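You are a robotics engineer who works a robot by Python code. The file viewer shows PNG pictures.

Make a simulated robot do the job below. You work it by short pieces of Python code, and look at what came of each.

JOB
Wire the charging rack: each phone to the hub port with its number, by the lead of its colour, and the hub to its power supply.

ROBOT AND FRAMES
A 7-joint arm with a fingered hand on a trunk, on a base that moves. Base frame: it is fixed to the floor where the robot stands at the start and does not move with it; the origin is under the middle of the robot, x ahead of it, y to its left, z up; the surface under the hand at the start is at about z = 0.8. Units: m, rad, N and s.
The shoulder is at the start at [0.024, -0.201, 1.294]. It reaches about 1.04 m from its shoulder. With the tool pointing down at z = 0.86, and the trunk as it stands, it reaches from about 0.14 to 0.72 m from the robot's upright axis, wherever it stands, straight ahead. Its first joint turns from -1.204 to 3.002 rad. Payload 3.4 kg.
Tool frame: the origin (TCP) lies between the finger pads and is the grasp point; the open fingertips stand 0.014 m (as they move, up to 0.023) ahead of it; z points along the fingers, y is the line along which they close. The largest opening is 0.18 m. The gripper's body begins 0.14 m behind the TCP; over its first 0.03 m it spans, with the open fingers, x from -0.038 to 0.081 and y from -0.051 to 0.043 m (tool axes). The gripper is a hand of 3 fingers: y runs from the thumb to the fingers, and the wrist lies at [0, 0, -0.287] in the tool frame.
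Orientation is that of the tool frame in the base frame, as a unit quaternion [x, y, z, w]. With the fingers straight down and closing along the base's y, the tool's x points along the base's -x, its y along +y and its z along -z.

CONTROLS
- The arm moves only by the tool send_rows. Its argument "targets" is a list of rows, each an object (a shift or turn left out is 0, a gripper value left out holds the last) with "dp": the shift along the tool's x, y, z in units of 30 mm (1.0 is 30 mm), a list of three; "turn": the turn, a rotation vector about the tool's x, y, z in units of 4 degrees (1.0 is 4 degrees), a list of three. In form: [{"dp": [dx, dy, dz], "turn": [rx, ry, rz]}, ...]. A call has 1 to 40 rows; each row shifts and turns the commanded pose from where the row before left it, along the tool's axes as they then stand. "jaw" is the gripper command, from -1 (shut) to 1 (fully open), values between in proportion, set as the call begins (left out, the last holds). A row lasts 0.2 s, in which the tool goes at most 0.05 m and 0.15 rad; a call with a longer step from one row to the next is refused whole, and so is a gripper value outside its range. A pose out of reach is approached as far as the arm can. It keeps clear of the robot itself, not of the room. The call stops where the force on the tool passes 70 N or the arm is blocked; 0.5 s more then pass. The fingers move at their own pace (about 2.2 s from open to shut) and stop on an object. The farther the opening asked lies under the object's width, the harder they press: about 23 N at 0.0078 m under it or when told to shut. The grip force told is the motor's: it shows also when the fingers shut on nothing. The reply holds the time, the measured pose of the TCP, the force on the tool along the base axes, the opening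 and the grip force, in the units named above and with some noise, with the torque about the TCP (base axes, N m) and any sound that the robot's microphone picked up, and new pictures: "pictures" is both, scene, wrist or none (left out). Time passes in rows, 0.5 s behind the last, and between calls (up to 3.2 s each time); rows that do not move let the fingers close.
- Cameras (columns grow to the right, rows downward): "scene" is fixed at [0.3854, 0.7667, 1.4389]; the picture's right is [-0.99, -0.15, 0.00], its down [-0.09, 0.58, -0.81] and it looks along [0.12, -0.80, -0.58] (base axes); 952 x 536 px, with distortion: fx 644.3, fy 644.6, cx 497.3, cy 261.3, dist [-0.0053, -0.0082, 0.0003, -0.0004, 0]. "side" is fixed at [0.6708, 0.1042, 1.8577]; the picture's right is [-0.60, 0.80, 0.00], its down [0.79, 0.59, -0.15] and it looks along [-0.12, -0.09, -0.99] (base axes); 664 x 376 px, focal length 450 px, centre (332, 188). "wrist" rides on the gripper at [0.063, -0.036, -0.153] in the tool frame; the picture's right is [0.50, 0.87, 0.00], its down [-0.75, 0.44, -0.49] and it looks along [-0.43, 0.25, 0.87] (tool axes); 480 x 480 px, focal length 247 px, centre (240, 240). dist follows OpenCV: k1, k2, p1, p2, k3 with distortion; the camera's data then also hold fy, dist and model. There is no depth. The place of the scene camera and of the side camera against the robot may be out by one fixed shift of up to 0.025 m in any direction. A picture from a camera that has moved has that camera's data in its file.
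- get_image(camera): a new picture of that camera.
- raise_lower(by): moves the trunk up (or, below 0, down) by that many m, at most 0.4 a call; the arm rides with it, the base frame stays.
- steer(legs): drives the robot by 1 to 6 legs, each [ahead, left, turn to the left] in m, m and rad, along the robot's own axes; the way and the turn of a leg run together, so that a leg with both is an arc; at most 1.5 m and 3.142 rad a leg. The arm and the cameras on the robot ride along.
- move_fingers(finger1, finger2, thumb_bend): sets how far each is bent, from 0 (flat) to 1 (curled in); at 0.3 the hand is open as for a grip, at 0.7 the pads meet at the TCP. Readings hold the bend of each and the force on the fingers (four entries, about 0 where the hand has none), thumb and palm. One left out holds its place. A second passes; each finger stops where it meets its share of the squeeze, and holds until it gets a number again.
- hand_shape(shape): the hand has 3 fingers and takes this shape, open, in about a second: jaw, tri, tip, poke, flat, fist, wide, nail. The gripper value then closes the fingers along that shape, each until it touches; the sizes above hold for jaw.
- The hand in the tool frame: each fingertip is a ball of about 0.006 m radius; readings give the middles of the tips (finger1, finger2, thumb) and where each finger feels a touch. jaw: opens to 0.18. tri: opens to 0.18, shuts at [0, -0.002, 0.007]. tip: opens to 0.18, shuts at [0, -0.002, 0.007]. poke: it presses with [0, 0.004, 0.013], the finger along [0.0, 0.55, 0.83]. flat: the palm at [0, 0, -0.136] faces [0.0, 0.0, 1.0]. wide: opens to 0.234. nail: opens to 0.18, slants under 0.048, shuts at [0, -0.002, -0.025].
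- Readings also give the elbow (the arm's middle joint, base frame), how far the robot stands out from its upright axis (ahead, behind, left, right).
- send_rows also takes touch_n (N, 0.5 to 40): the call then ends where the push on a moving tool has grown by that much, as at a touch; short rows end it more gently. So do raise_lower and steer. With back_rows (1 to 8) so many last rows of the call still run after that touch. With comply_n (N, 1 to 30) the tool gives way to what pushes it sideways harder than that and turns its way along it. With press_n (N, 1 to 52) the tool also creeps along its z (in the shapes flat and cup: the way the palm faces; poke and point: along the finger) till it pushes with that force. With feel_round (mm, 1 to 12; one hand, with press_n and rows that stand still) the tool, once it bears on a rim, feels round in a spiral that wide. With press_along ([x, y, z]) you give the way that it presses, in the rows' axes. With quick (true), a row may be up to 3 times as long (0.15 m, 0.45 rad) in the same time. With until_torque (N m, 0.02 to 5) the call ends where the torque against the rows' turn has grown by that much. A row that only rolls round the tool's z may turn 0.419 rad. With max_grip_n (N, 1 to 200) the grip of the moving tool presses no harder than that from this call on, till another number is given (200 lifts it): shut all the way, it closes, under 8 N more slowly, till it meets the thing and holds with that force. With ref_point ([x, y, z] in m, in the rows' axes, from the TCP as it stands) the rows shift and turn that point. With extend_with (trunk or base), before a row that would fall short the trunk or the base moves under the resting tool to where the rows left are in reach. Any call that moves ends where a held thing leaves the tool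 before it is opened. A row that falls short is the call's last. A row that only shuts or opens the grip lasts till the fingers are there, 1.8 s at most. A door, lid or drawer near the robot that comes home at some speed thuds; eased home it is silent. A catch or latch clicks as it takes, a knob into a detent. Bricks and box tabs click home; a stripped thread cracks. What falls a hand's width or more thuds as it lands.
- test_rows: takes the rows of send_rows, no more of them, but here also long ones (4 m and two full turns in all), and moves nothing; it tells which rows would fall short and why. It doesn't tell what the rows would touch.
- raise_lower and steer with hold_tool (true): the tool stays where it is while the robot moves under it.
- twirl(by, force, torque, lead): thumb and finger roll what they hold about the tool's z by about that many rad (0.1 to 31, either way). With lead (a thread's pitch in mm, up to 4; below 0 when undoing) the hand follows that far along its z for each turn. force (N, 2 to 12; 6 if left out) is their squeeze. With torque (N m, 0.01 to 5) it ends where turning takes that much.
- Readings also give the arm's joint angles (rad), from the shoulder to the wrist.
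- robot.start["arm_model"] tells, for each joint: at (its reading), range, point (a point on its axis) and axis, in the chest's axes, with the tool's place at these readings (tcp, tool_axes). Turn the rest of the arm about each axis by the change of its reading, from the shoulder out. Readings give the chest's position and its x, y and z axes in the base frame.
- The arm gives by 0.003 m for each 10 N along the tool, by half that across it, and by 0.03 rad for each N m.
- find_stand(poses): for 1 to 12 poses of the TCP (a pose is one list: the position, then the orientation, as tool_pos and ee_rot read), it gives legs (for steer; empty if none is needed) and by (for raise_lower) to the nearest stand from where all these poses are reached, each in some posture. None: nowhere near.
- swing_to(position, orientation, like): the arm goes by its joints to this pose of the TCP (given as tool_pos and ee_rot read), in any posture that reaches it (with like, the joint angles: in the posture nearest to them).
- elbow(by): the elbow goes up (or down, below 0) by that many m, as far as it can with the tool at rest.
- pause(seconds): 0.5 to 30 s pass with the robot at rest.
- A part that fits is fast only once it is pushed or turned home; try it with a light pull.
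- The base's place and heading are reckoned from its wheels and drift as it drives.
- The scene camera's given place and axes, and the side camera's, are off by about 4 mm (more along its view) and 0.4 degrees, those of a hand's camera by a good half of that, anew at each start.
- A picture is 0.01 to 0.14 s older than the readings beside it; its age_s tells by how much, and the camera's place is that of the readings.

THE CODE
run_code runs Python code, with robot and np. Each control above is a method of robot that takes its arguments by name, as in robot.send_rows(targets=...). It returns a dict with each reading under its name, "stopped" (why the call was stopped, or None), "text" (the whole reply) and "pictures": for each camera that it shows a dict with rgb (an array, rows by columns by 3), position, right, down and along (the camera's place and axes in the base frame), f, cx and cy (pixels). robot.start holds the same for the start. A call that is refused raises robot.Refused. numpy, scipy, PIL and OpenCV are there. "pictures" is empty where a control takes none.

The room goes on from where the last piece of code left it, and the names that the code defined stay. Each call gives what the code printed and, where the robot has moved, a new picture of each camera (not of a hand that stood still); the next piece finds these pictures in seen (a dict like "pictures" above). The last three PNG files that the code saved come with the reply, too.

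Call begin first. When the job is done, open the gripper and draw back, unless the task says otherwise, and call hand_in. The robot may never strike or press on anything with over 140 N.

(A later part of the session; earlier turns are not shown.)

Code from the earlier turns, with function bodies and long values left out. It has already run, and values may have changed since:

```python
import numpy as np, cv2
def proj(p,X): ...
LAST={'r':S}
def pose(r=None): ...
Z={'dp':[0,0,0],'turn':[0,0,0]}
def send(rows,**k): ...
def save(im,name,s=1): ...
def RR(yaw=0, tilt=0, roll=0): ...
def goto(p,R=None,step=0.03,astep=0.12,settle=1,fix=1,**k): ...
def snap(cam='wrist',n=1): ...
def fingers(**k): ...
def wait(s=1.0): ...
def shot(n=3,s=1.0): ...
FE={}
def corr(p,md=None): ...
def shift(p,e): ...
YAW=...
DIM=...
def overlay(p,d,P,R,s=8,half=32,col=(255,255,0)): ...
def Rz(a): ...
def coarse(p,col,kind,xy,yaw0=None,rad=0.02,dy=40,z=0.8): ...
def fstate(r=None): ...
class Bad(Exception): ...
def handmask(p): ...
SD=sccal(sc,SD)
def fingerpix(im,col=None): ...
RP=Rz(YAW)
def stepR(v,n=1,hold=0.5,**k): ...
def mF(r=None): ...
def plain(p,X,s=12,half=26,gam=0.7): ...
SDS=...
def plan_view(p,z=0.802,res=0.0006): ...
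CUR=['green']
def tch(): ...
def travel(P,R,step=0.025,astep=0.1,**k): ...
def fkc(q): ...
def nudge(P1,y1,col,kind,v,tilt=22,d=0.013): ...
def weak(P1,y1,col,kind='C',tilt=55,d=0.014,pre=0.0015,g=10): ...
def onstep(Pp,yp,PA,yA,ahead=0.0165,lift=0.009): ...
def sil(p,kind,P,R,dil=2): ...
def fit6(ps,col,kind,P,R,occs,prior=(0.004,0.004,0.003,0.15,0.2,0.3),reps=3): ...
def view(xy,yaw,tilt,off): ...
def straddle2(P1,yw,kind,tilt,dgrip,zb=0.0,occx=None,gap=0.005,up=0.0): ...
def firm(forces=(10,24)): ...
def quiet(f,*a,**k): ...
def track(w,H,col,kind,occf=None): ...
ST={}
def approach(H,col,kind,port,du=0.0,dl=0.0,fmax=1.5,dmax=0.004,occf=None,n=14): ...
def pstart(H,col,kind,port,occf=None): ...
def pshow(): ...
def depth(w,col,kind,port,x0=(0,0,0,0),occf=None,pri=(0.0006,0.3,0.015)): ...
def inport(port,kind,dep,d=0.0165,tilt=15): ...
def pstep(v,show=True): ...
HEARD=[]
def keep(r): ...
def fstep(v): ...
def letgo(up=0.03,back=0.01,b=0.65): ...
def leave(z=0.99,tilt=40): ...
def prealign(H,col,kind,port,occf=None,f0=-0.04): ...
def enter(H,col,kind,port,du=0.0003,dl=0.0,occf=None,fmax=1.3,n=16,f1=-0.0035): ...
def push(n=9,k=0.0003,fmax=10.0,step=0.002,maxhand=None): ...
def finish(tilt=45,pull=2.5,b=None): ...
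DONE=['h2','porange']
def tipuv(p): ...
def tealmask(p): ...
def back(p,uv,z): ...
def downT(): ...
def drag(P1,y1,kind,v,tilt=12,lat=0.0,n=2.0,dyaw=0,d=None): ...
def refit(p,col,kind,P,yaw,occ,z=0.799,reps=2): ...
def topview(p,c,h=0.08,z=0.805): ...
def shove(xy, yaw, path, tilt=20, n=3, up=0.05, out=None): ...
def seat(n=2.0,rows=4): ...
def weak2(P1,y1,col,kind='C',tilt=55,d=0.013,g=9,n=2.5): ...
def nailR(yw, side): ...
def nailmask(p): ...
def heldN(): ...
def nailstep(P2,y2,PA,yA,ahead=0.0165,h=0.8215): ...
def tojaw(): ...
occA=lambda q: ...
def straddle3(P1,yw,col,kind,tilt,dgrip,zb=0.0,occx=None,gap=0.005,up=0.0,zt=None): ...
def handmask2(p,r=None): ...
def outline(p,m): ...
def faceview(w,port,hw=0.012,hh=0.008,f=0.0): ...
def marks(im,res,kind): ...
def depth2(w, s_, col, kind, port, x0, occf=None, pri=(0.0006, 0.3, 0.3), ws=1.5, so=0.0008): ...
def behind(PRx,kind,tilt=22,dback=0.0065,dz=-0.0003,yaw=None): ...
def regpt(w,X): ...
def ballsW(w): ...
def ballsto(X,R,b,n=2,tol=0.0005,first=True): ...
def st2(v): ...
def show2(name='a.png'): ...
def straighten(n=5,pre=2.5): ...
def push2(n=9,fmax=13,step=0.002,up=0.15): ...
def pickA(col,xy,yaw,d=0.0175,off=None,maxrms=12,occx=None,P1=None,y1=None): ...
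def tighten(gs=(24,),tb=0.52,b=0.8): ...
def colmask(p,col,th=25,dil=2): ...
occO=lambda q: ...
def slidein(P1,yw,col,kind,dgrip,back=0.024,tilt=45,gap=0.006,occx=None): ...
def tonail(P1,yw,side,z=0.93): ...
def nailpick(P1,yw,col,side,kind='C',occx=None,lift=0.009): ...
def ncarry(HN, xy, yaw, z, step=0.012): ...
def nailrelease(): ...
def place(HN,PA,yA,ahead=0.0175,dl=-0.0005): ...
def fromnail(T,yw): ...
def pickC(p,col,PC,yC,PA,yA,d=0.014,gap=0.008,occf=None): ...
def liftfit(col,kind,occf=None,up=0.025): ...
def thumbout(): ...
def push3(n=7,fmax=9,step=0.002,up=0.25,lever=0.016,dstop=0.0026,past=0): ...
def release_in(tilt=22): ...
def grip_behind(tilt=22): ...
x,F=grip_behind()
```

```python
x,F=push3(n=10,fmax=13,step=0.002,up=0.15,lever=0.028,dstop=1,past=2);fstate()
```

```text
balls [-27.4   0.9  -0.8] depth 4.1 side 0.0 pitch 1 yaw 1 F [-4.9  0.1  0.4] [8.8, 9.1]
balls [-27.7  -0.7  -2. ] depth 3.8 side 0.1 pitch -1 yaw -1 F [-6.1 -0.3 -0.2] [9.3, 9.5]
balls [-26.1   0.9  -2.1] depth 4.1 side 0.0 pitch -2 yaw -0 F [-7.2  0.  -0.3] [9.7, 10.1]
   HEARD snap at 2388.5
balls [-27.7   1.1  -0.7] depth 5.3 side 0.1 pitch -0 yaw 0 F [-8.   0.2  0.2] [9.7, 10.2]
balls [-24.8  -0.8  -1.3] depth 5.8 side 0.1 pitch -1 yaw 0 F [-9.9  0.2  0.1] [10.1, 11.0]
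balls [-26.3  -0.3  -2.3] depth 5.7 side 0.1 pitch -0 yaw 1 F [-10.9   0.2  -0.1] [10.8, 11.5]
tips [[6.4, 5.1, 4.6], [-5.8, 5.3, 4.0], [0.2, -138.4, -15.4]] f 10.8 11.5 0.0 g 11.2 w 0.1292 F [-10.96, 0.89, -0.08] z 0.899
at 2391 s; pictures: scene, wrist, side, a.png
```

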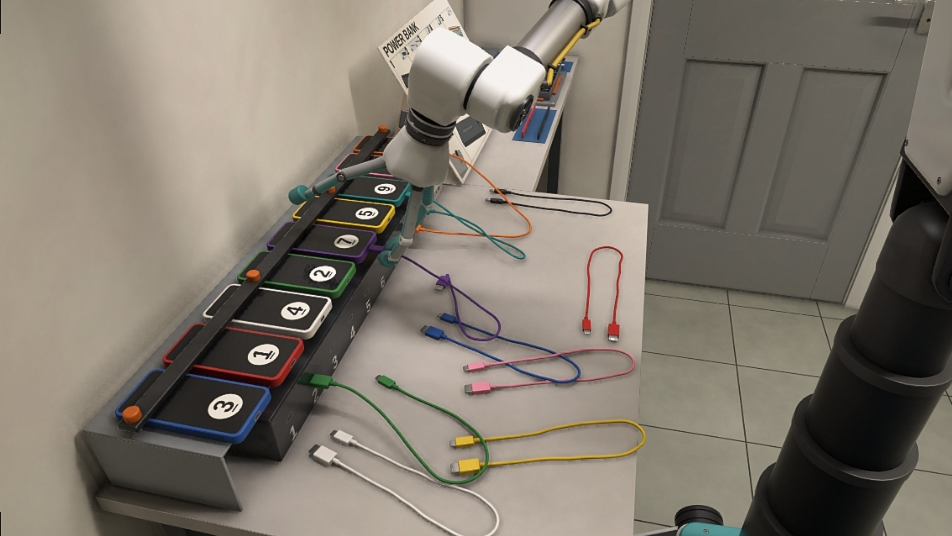

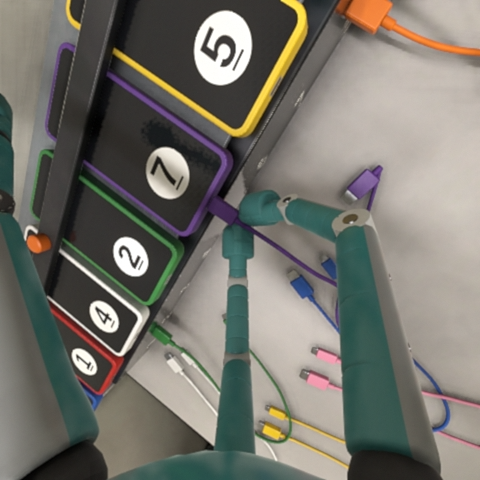

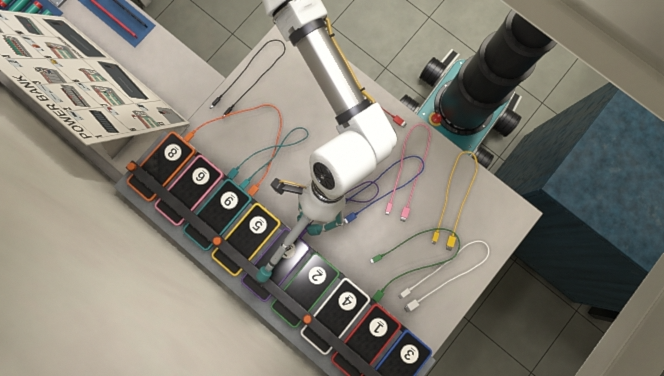

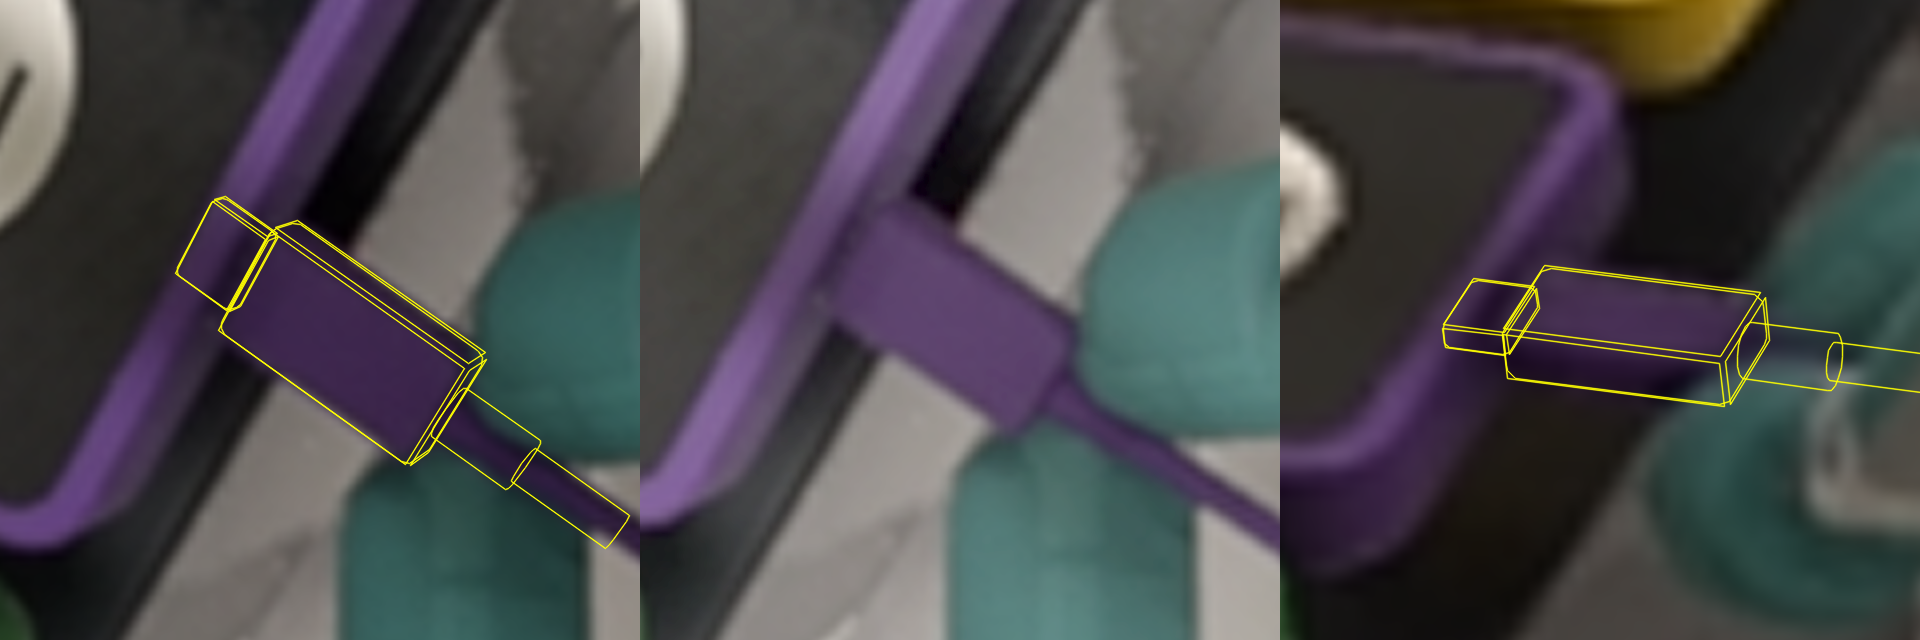

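```python
def done2(tilt):
    finish(tilt=tilt,pull=2.0);x,F=st2([0,0,0]);DEP[ST['port']]=round(x[0]*1e3,1);print(DONE,DEP)
DEP={'pteal':6.2,'h9':9.3}
done2(22);leave()
travel([0.50,-0.28,1.08],RR(-15,30,-90),step=0.02)
sv=shift(snap('side',8),SDS);s_=shift(snap('scene',8),SD);save(plan_view(sv),'plan.png')
save(np.hstack([plain(s_,[0.57,0.03,0.82],8,60),plain(sv,[0.57,0.03,0.82],12,40)]),'b.png')
```

```text
F [-7.9 -0.3 -0.2] [9.4, 9.5]
  F [-5.1  0.1  0.2] [8.8, 9.1]
  F [-2.7 -0.3 -0.3] [8.5, 8.7]
  F [-0.2  0.1 -0.2] [7.6, 8.0]
  F [ 1.9  0.5 -0.1] [7.2, 7.7]
  F [2.1 0.  0. ] [7.1, 7.4]
  F [-0.6 -0.4 -0.1] [7.9, 8.0]
  F [-1.6 -0.2  0.5] [8.3, 8.7]
  F [-4.2  0.3  0.3] [8.6, 9.0]
tips [[15.2, 8.0, 7.5], [-15.0, 9.2, 7.8], [0.2, -138.4, -15.4]] f 0.1 0.0 0.0 g 0.0 w 0.1339 F [-0.34, 0.19, -0.23] z 0.9001
balls [-40.5   2.   25.1] depth 6.2 side 0.0 pitch 3 yaw 0 F [ 0.2 -0.1  0. ] [0.0, 0.0]
['h2', 'porange', 'h8', 'pteal', 'h9', 'ppurple'] {'pteal': 6.2, 'h9': 9.3, 'ppurple': np.float64(6.2)}
at 2419 s; pictures: scene, wrist, side, a.png, plan.png, b.png
```

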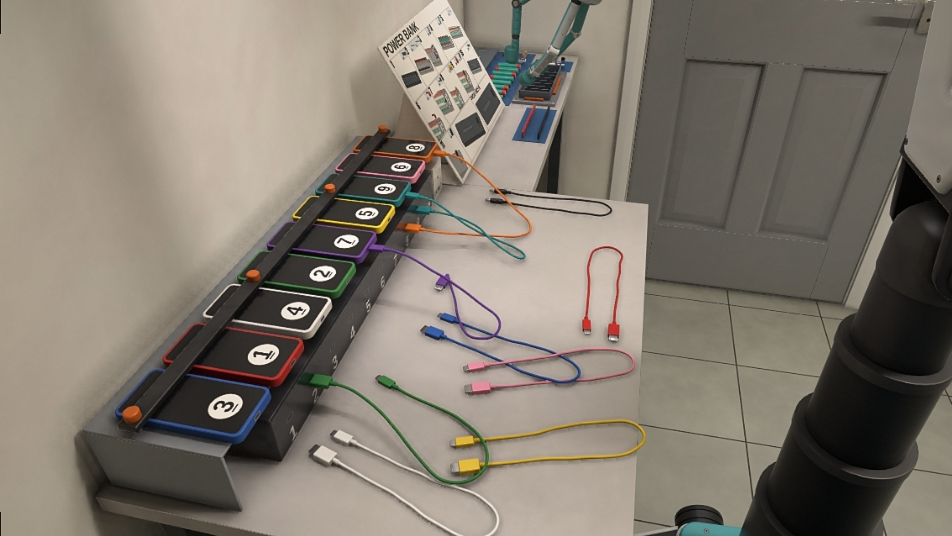

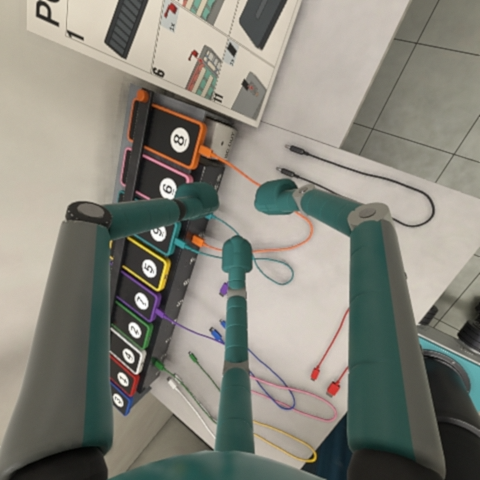

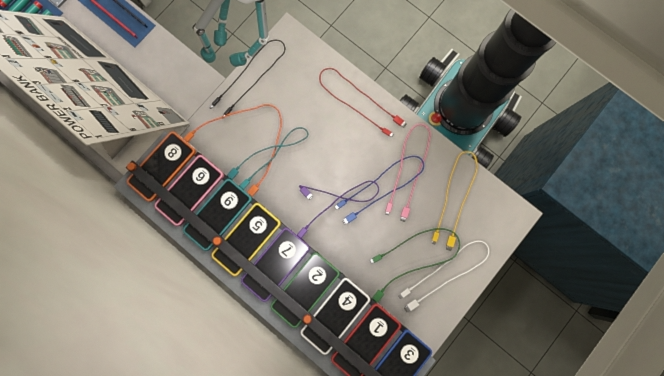

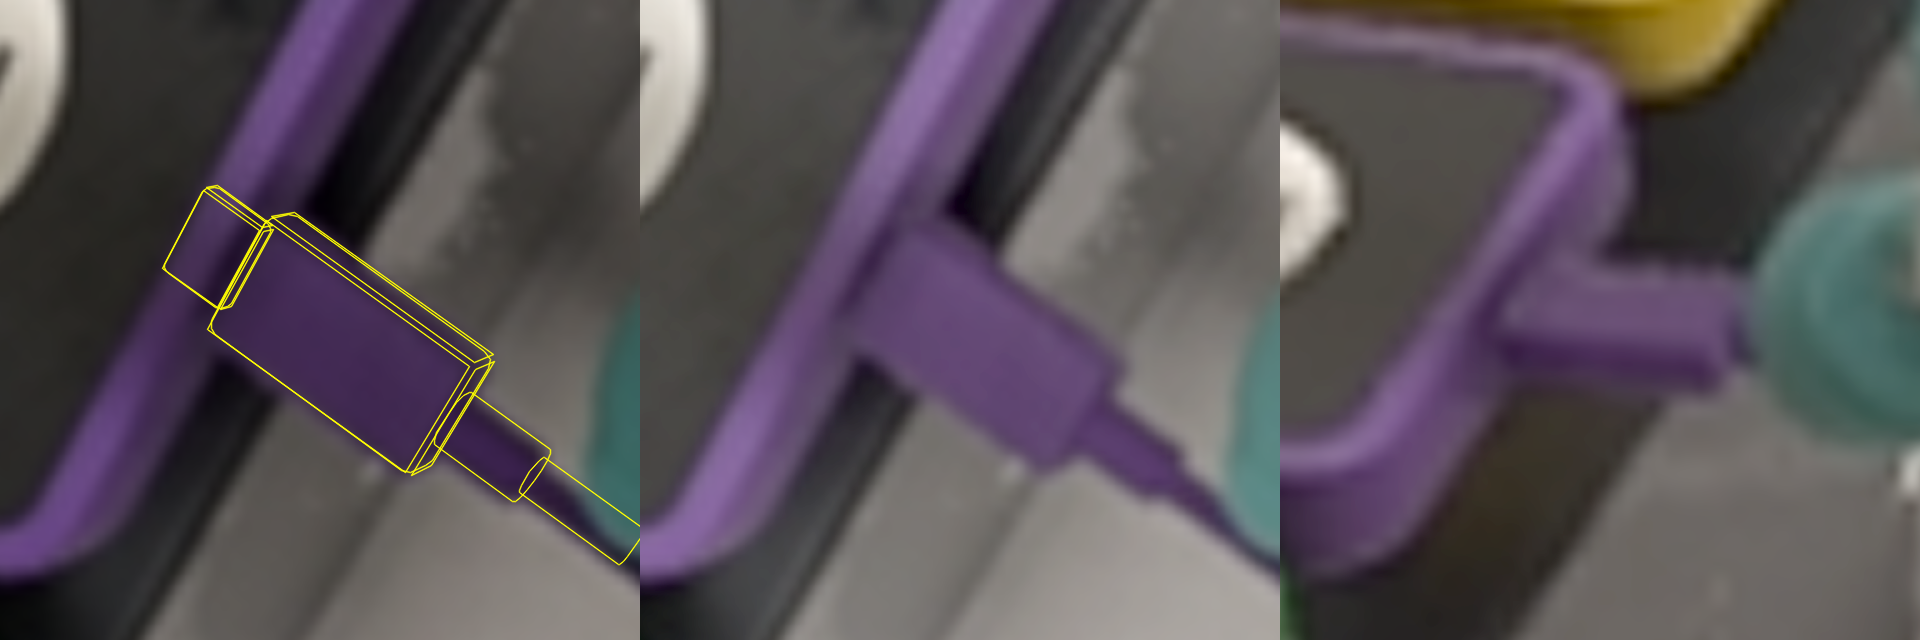

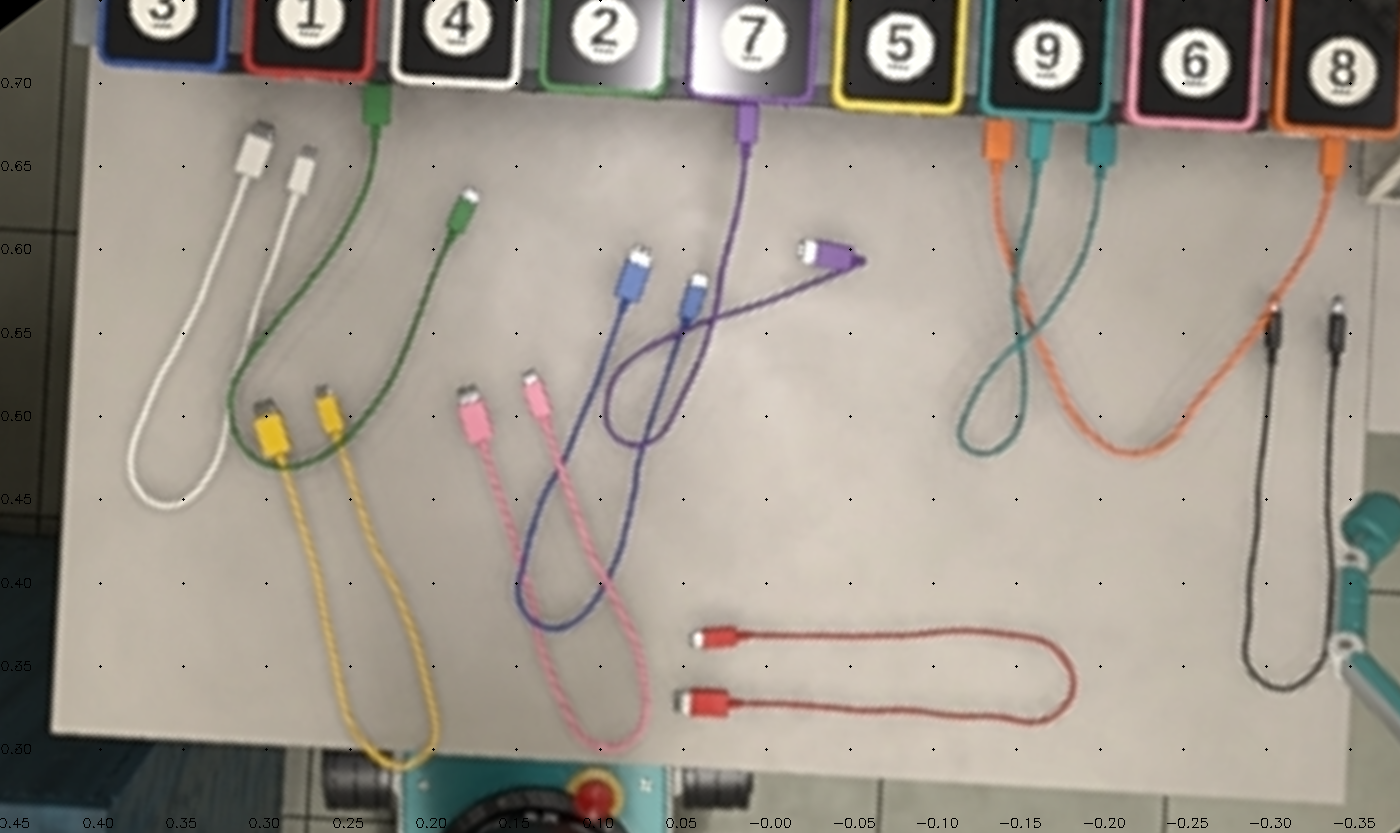

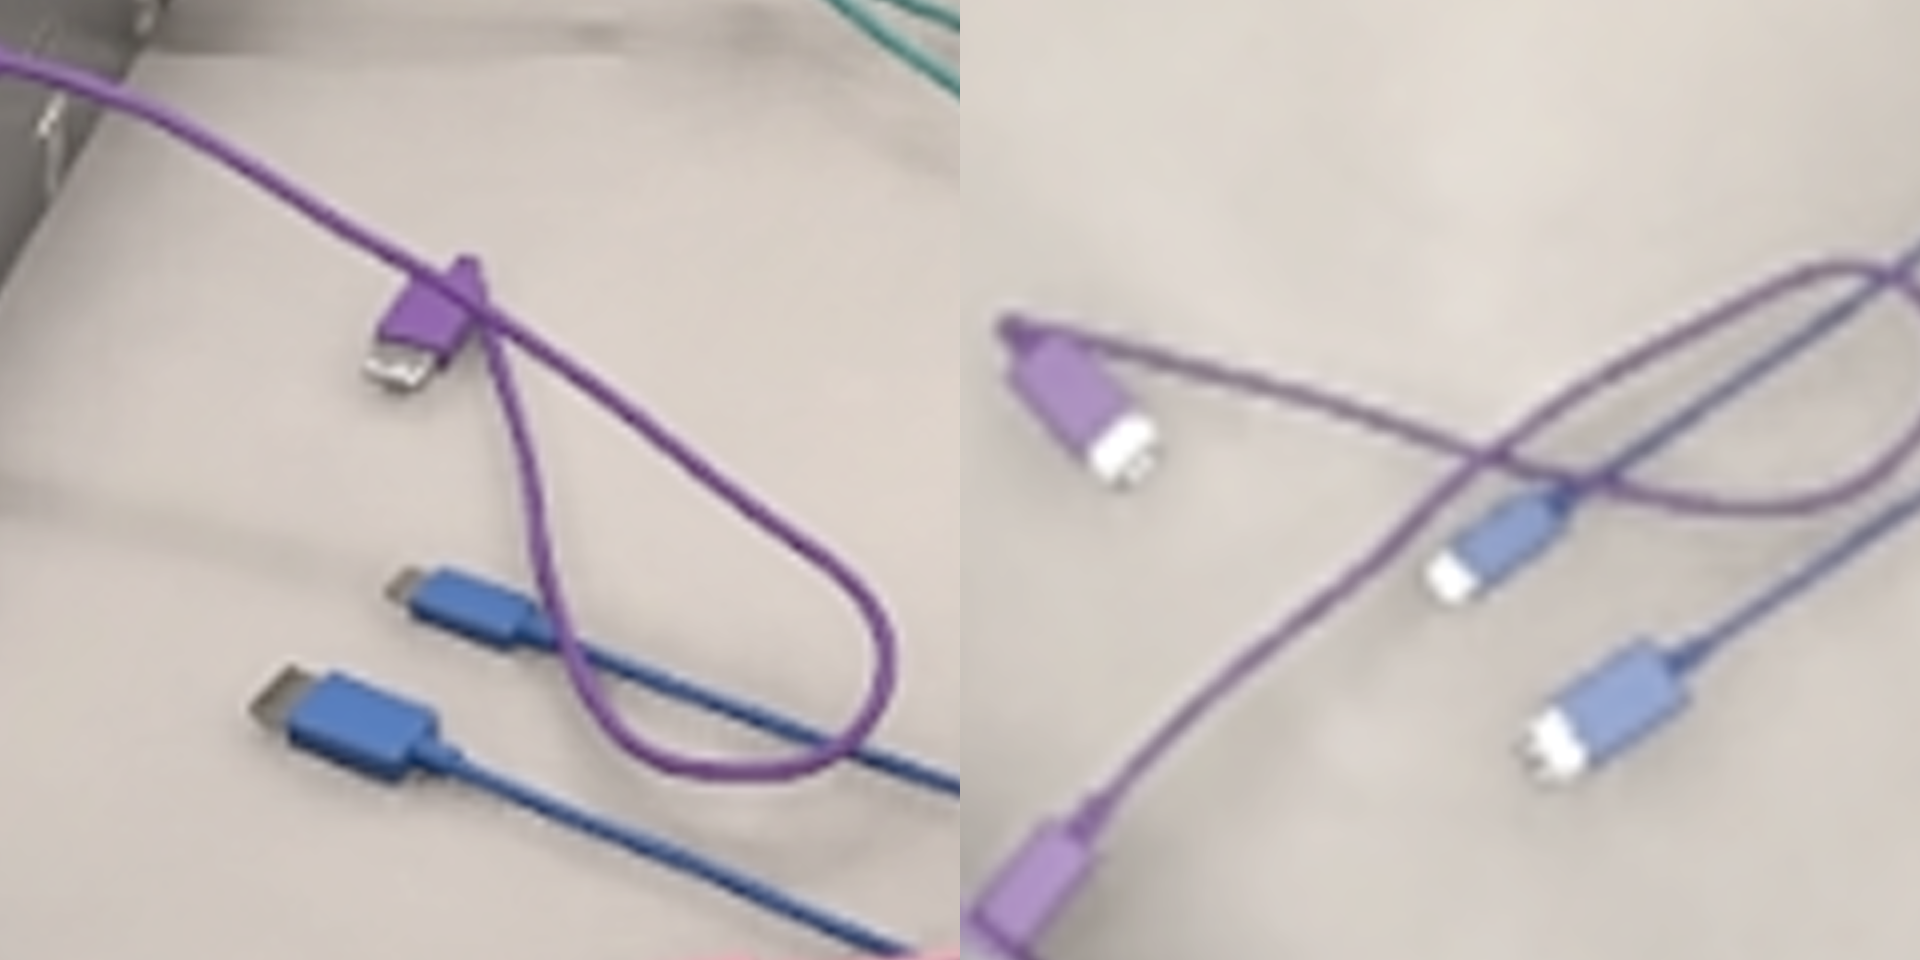

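```python
travel([0.52,-0.08,0.99],RR(0,35,-90),step=0.02)
travel([0.555,-0.0,0.915],RR(0,35,-90),step=0.015);p=corr(shot(4,0.8));s_=shift(snap('scene',8),SD)
P_,y_=coarse(p,'purple','A',(0.596,-0.038),80,rad=0.01,dy=24)
P2,R2=fit6([p,s_],'purple','A',P_,Rz(y_),[handmask(p),fingerpix(s_['rgb'])],prior=(0.004,0.004,0.003,0.2,0.2,0.3))
save(np.hstack([topview(p,(0.585,-0.03),0.1),overlay(p,DIM['A'],P2,R2,10,32),overlay(s_,DIM['A'],P2,R2,16,20)]),'a.png')
```

```text
pose [ 0.5965 -0.0277  0.8049] yaw,pitch(down),roll [80.2 -2.2 -5.5] rms 8.0
at 2424 s; pictures: scene, wrist, side, a.png
```

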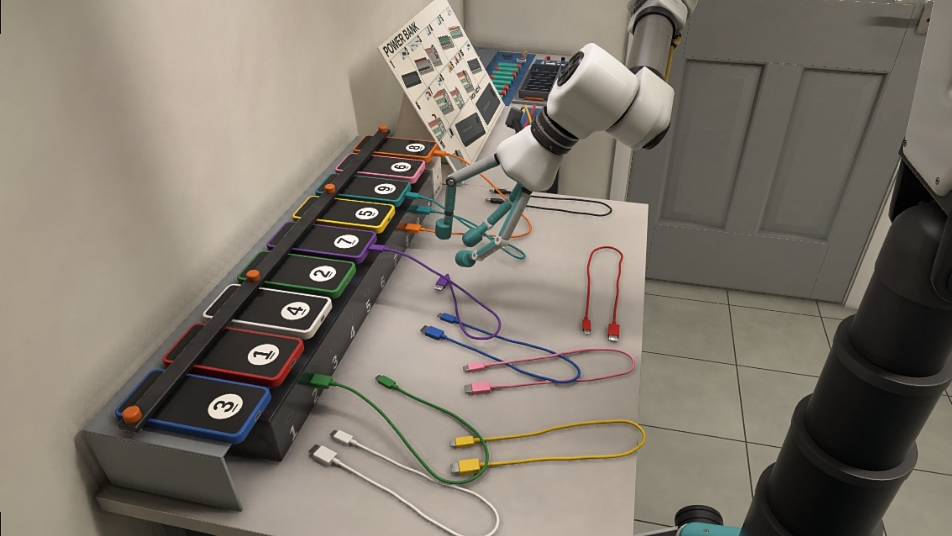

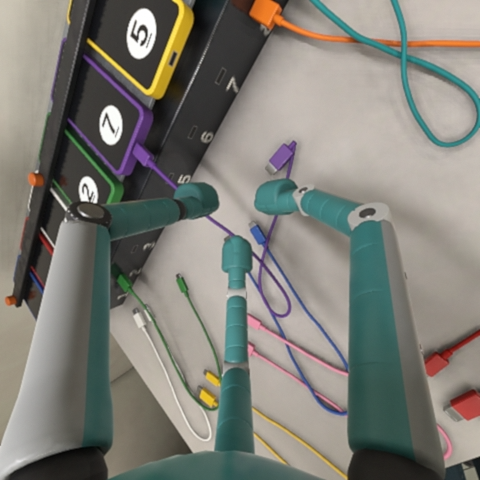

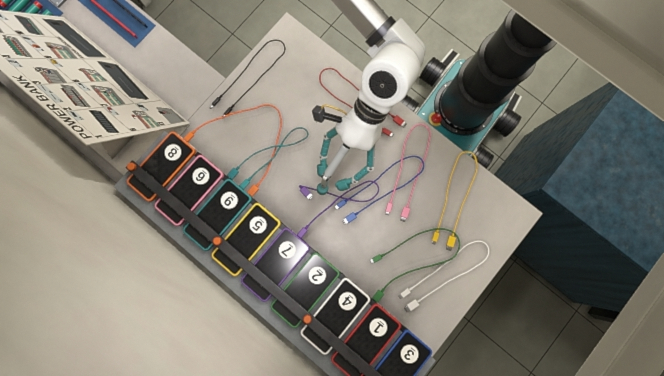

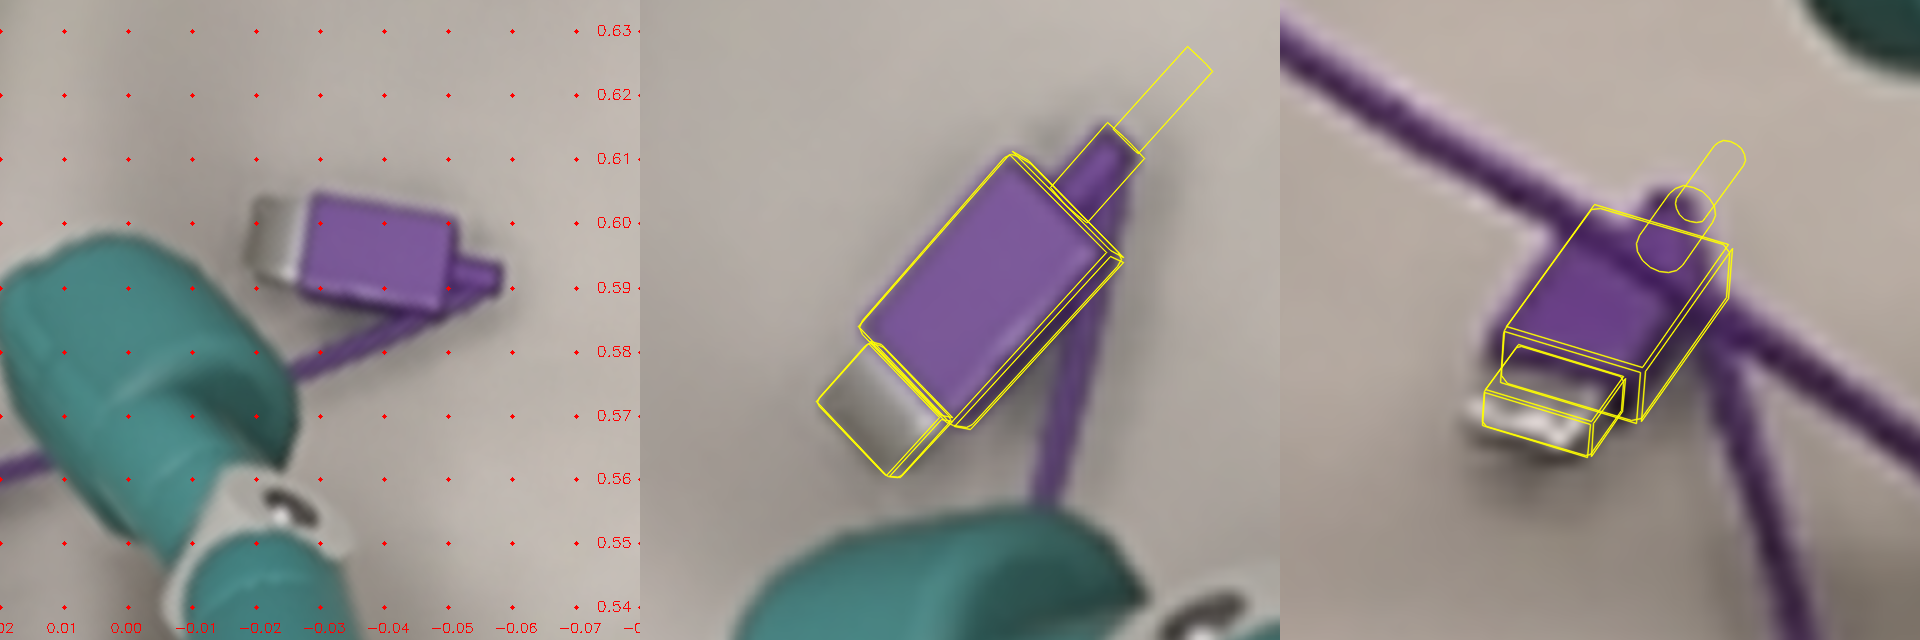

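```python
travel([0.585,-0.055,0.90],RR(0,25,-90),step=0.015)
shove((0.618,-0.053),0,[(-0.025,0.0),(-0.018,0.006),(-0.008,0.008)],tilt=25,n=2.5,up=0.06)
P,R=pose();travel([0.53,-0.04,0.93],RR(0,35,-90),step=0.015);p=corr(shot(4,0.8));s_=shift(snap('scene',8),SD)
save(np.hstack([topview(p,(0.585,-0.03),0.14),plain(s_,[0.57,0.0,0.82],5,64)]),'a.png')
```

```text
down True [0.8074 0.8075 0.8105]
None [1.4, -0.4, 0.2] [0.8099 0.81   0.813 ]
None [1.8, 0.0, 2.1] [0.8099 0.8098 0.8128]
None [-0.1, 0.1, 2.0] [0.8097 0.8096 0.8126]
at 2443 s; pictures: scene, wrist, side, a.png
```

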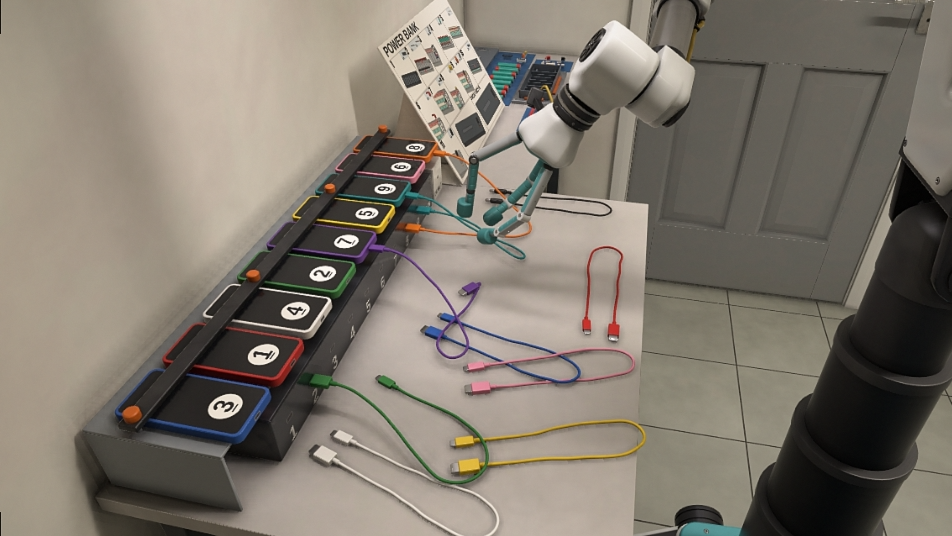

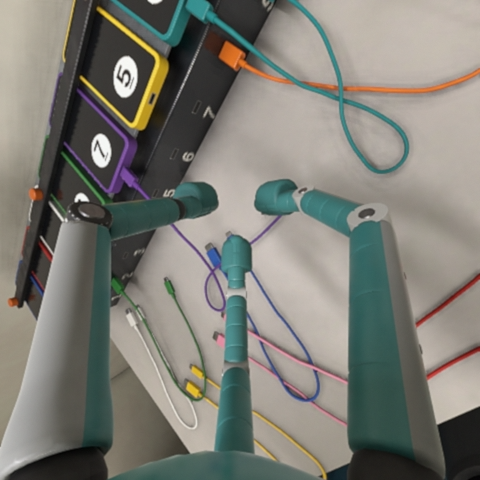

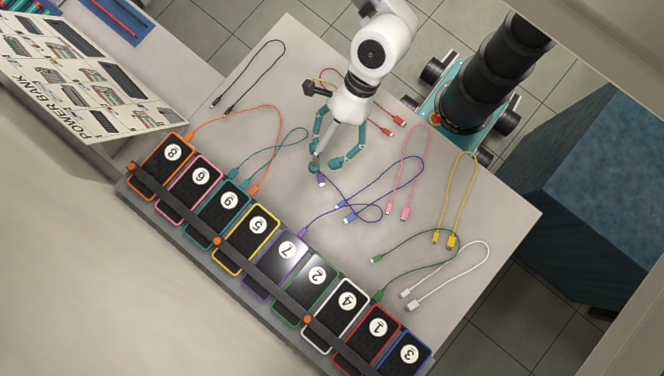

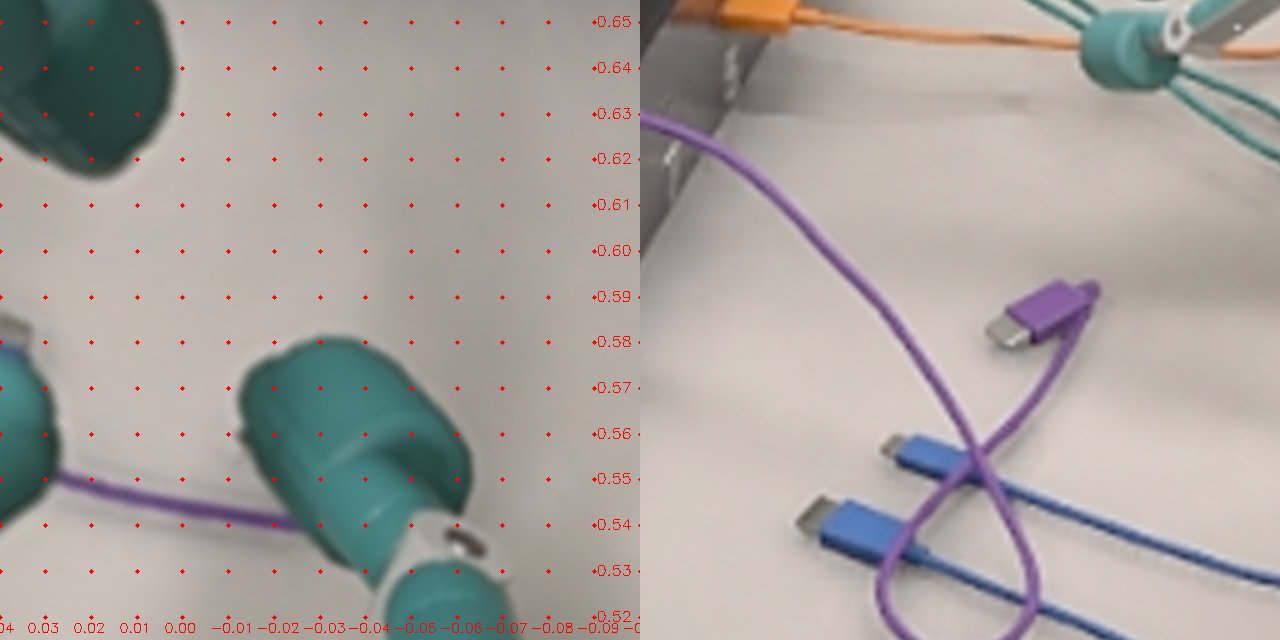

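```python
import inspect
print(DIM); print(pose()[0])
p=corr(shot(4,0.8))
save(np.hstack([cv2.resize(p['rgb'],(800,800),interpolation=cv2.INTER_CUBIC),cv2.resize(topview(p,(0.55,-0.02),0.12),(800,800))]),'a.png')
s=snap('scene',4); save(s['rgb'],'s.png')
```

```text
{'A': {'L': 0.0232, 'W': 0.0152, 'H': 0.007, 'Ls': 0.0085, 'ws': 0.0116, 'hs': 0.0045, 'Lr': 0.008, 'rr': 0.0026, 'e': 0.001}, 'C': {'L': 0.0212, 'W': 0.0112, 'H': 0.0055, 'Ls': 0.0062, 'ws': 0.008, 'hs': 0.0026, 'Lr': 0.008, 'rr': 0.0026, 'e': 0.001}, 'B': {'L': 0.024, 'W': 0.009, 'H': 0.009, 'Ls': 0.0095, 'ws': 0.0055, 'hs': 0.0055, 'Lr': 0.008, 'rr': 0.0025, 'e': 0.0015, 'round': True}}
[ 0.5304 -0.0386  0.9301]
at 2444 s; pictures: scene, wrist, side, a.png, s.png
```

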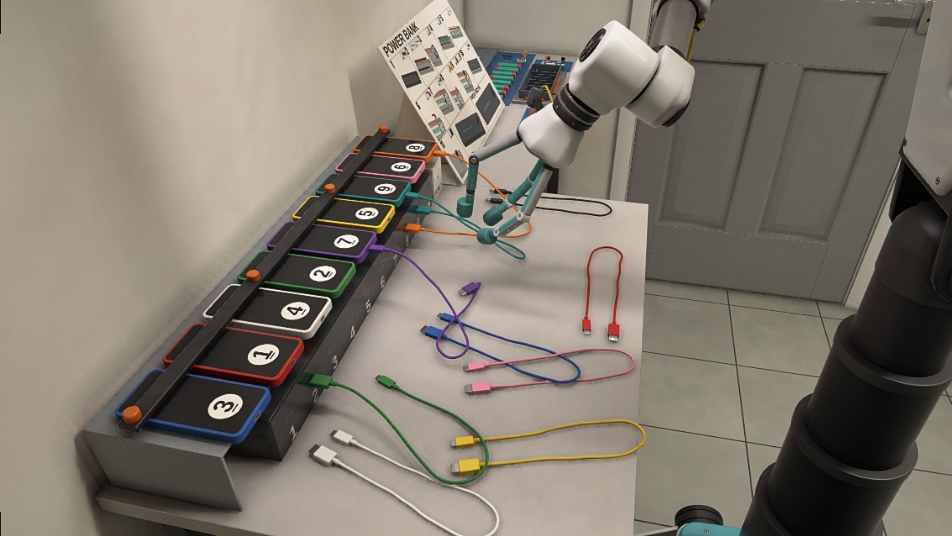

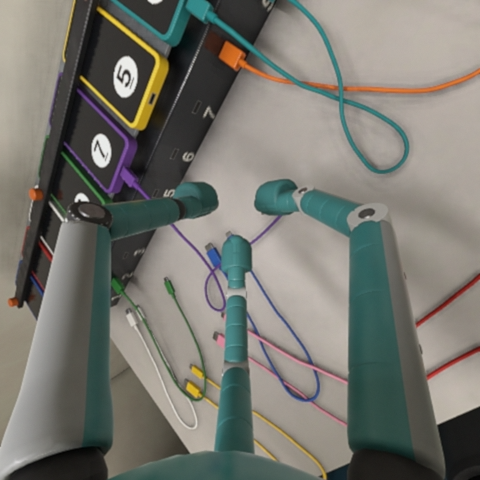

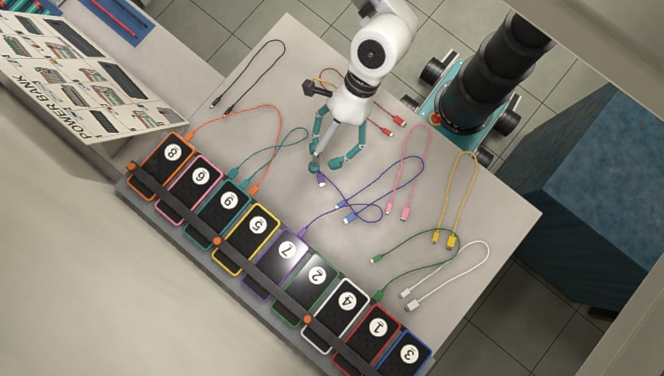

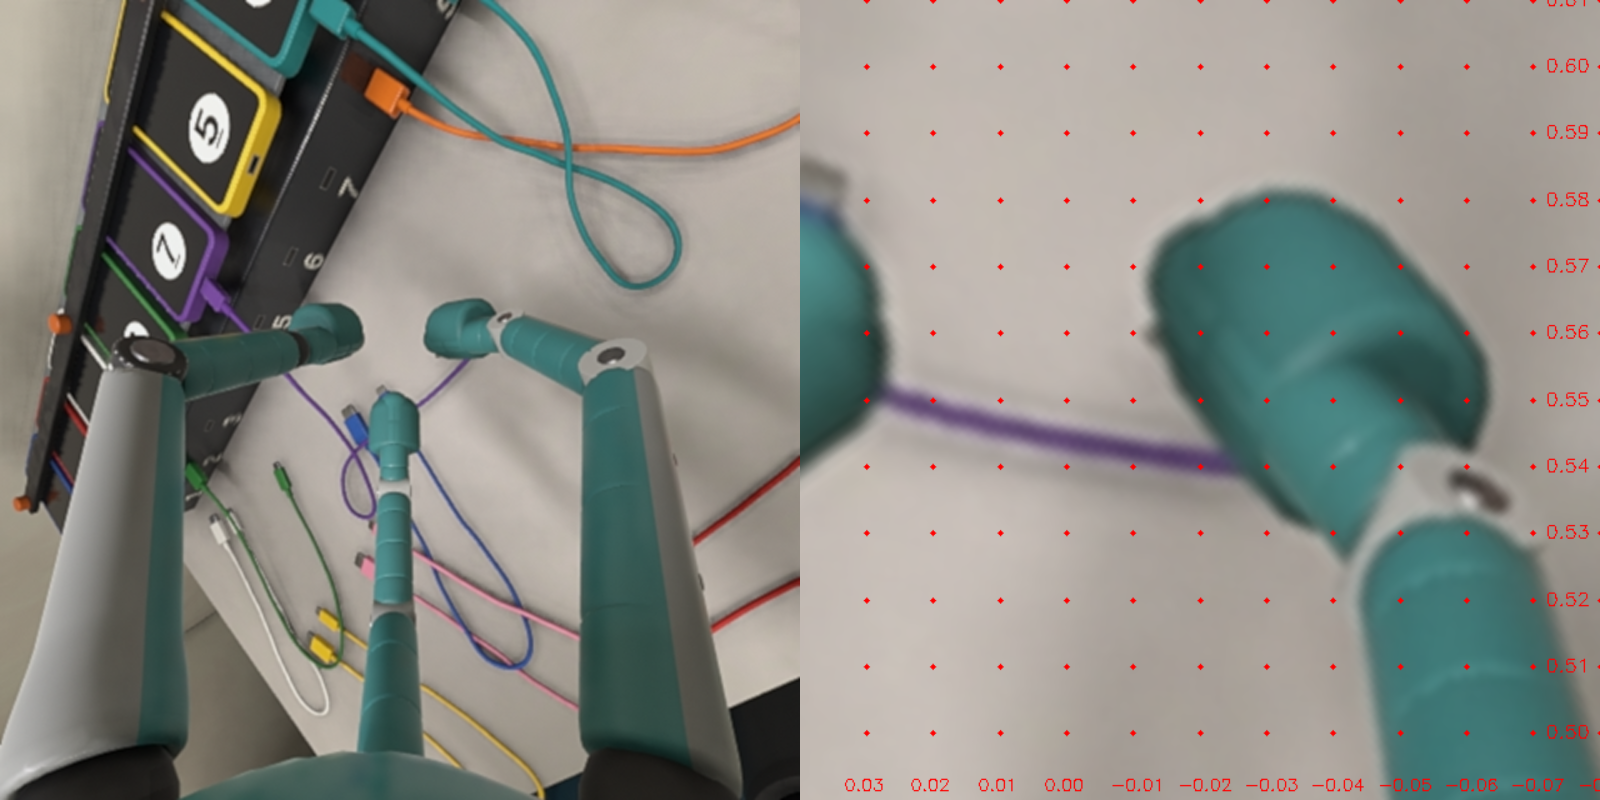

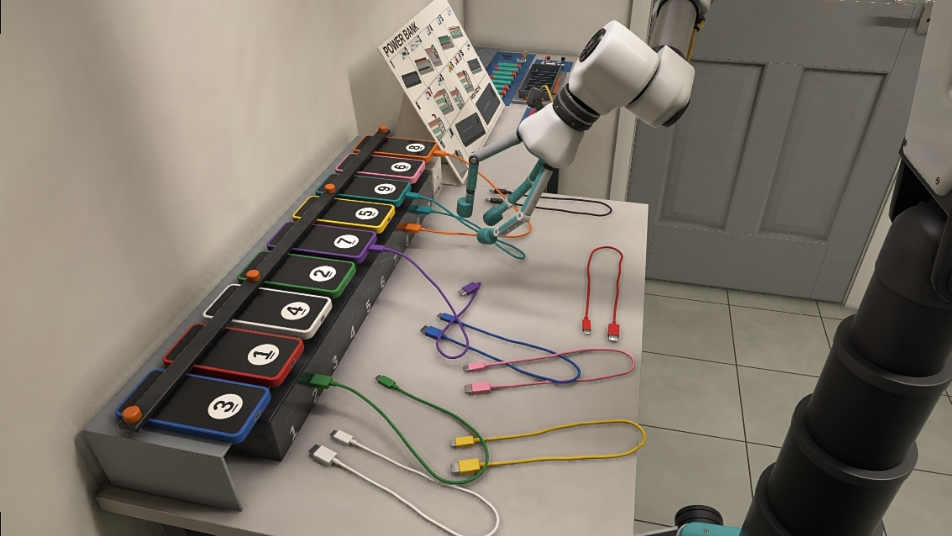

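```python
p1=view((0.555,-0.03),30,45,(-0.045,0.05,0.055))
s_=shift(snap('scene',6),SD)
a=topview(p1,(0.552,-0.028),0.07)
b=plain(s_,np.array([0.552,-0.03,0.803]),16,20)
save(np.hstack([a,b,cv2.resize(p1['rgb'],(640,640))]),'a.png')
```

```text
at 2446 s; pictures: scene, wrist, side, a.png
```

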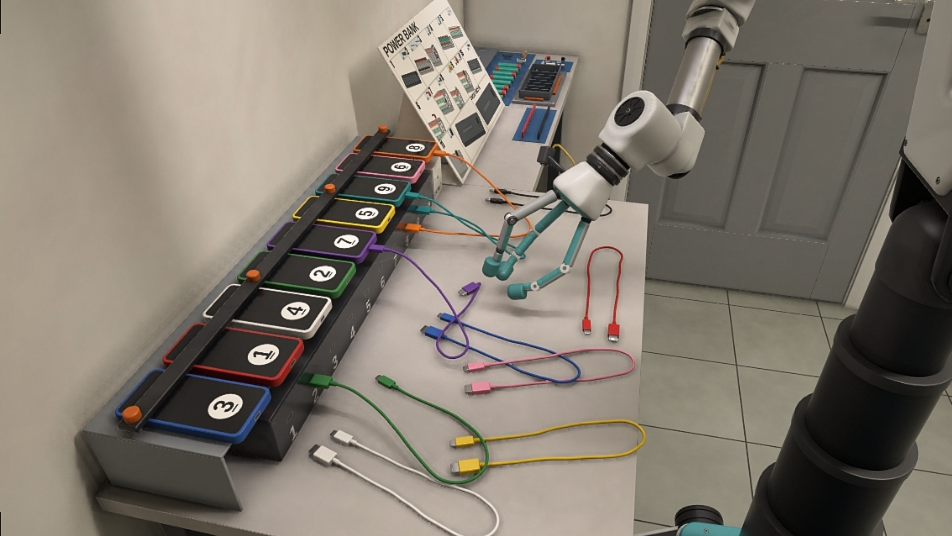

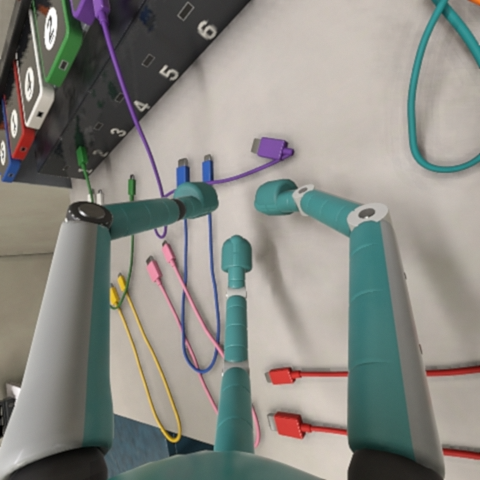

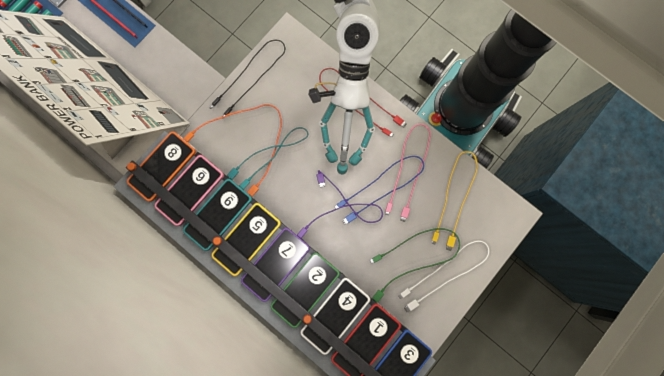

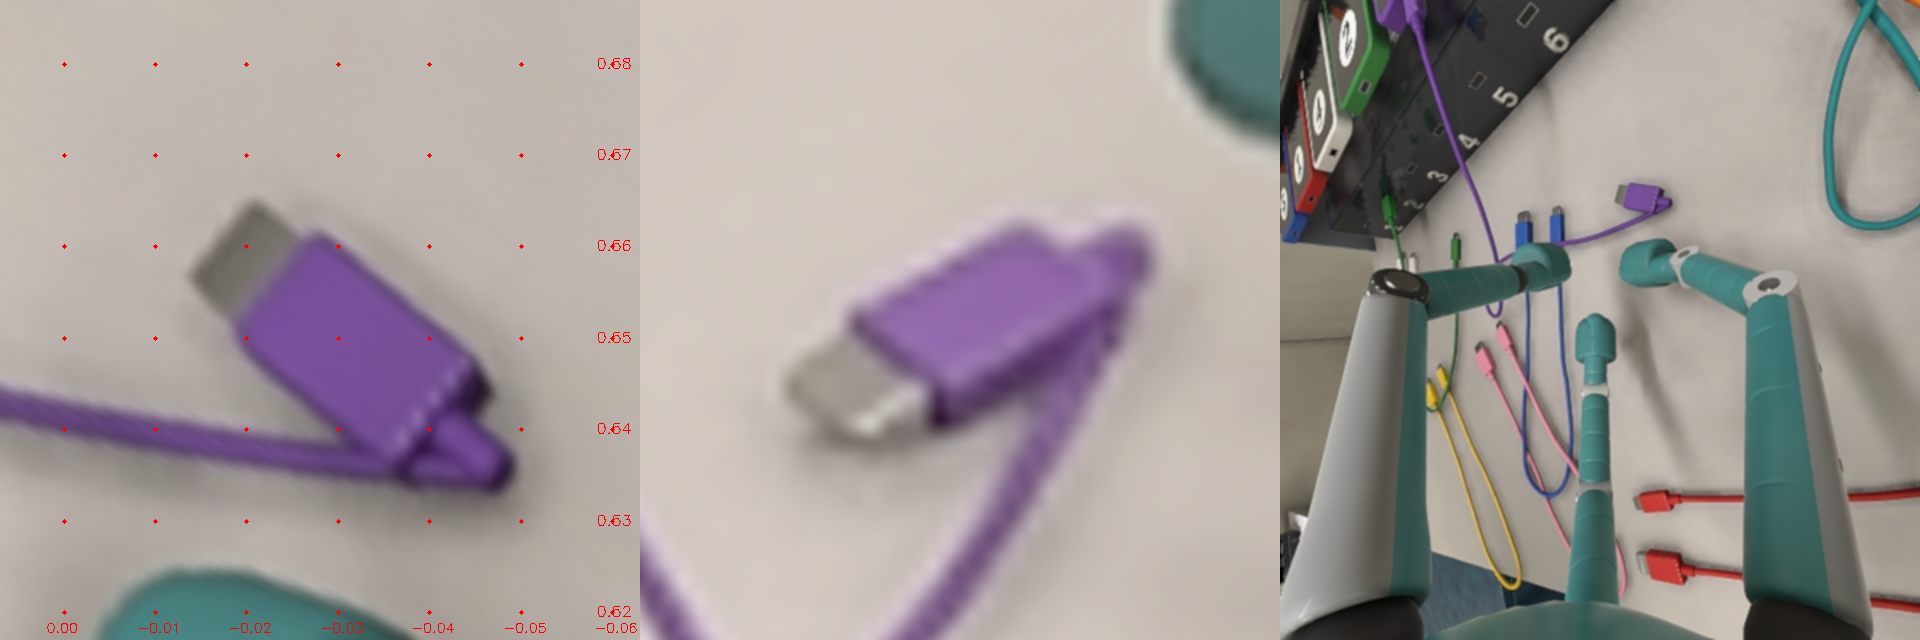

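```python
CUR[0]='purple'
p2=view((0.55,-0.032),55,55,(-0.05,0.04,0.045))
P0=np.array([0.5555,-0.023,0.8035]);R0=Rz(np.radians(50))
def cordocc(p):
    m=np.zeros((480,480),np.uint8)
    for s in np.linspace(0,1,30):
        X=np.array([0.5365,-0.040,0.802])*(1-s)+np.array([0.5425,0.005,0.802])*s
        cv2.circle(m,tuple(np.round(proj(p,X)).astype(int).tolist()),4,1,-1)
    return np.maximum(m,handmask(p))
P3,R3=fit6([p1,p2],'purple','A',P0,R0,[cordocc(p1),cordocc(p2)],prior=(0.004,0.004,0.002,0.3,0.3,0.3))
save(np.hstack([overlay(p1,DIM['A'],P3,R3,10,32),overlay(p2,DIM['A'],P3,R3,10,32),plain(p2,np.array([0.548,-0.032,0.803]),10,32)]),'a.png')
```

```text
pose [ 0.5556 -0.0233  0.8038] yaw,pitch(down),roll [50.  -0.  -0.8] rms 6.5
at 2449 s; pictures: scene, wrist, side, a.png
```

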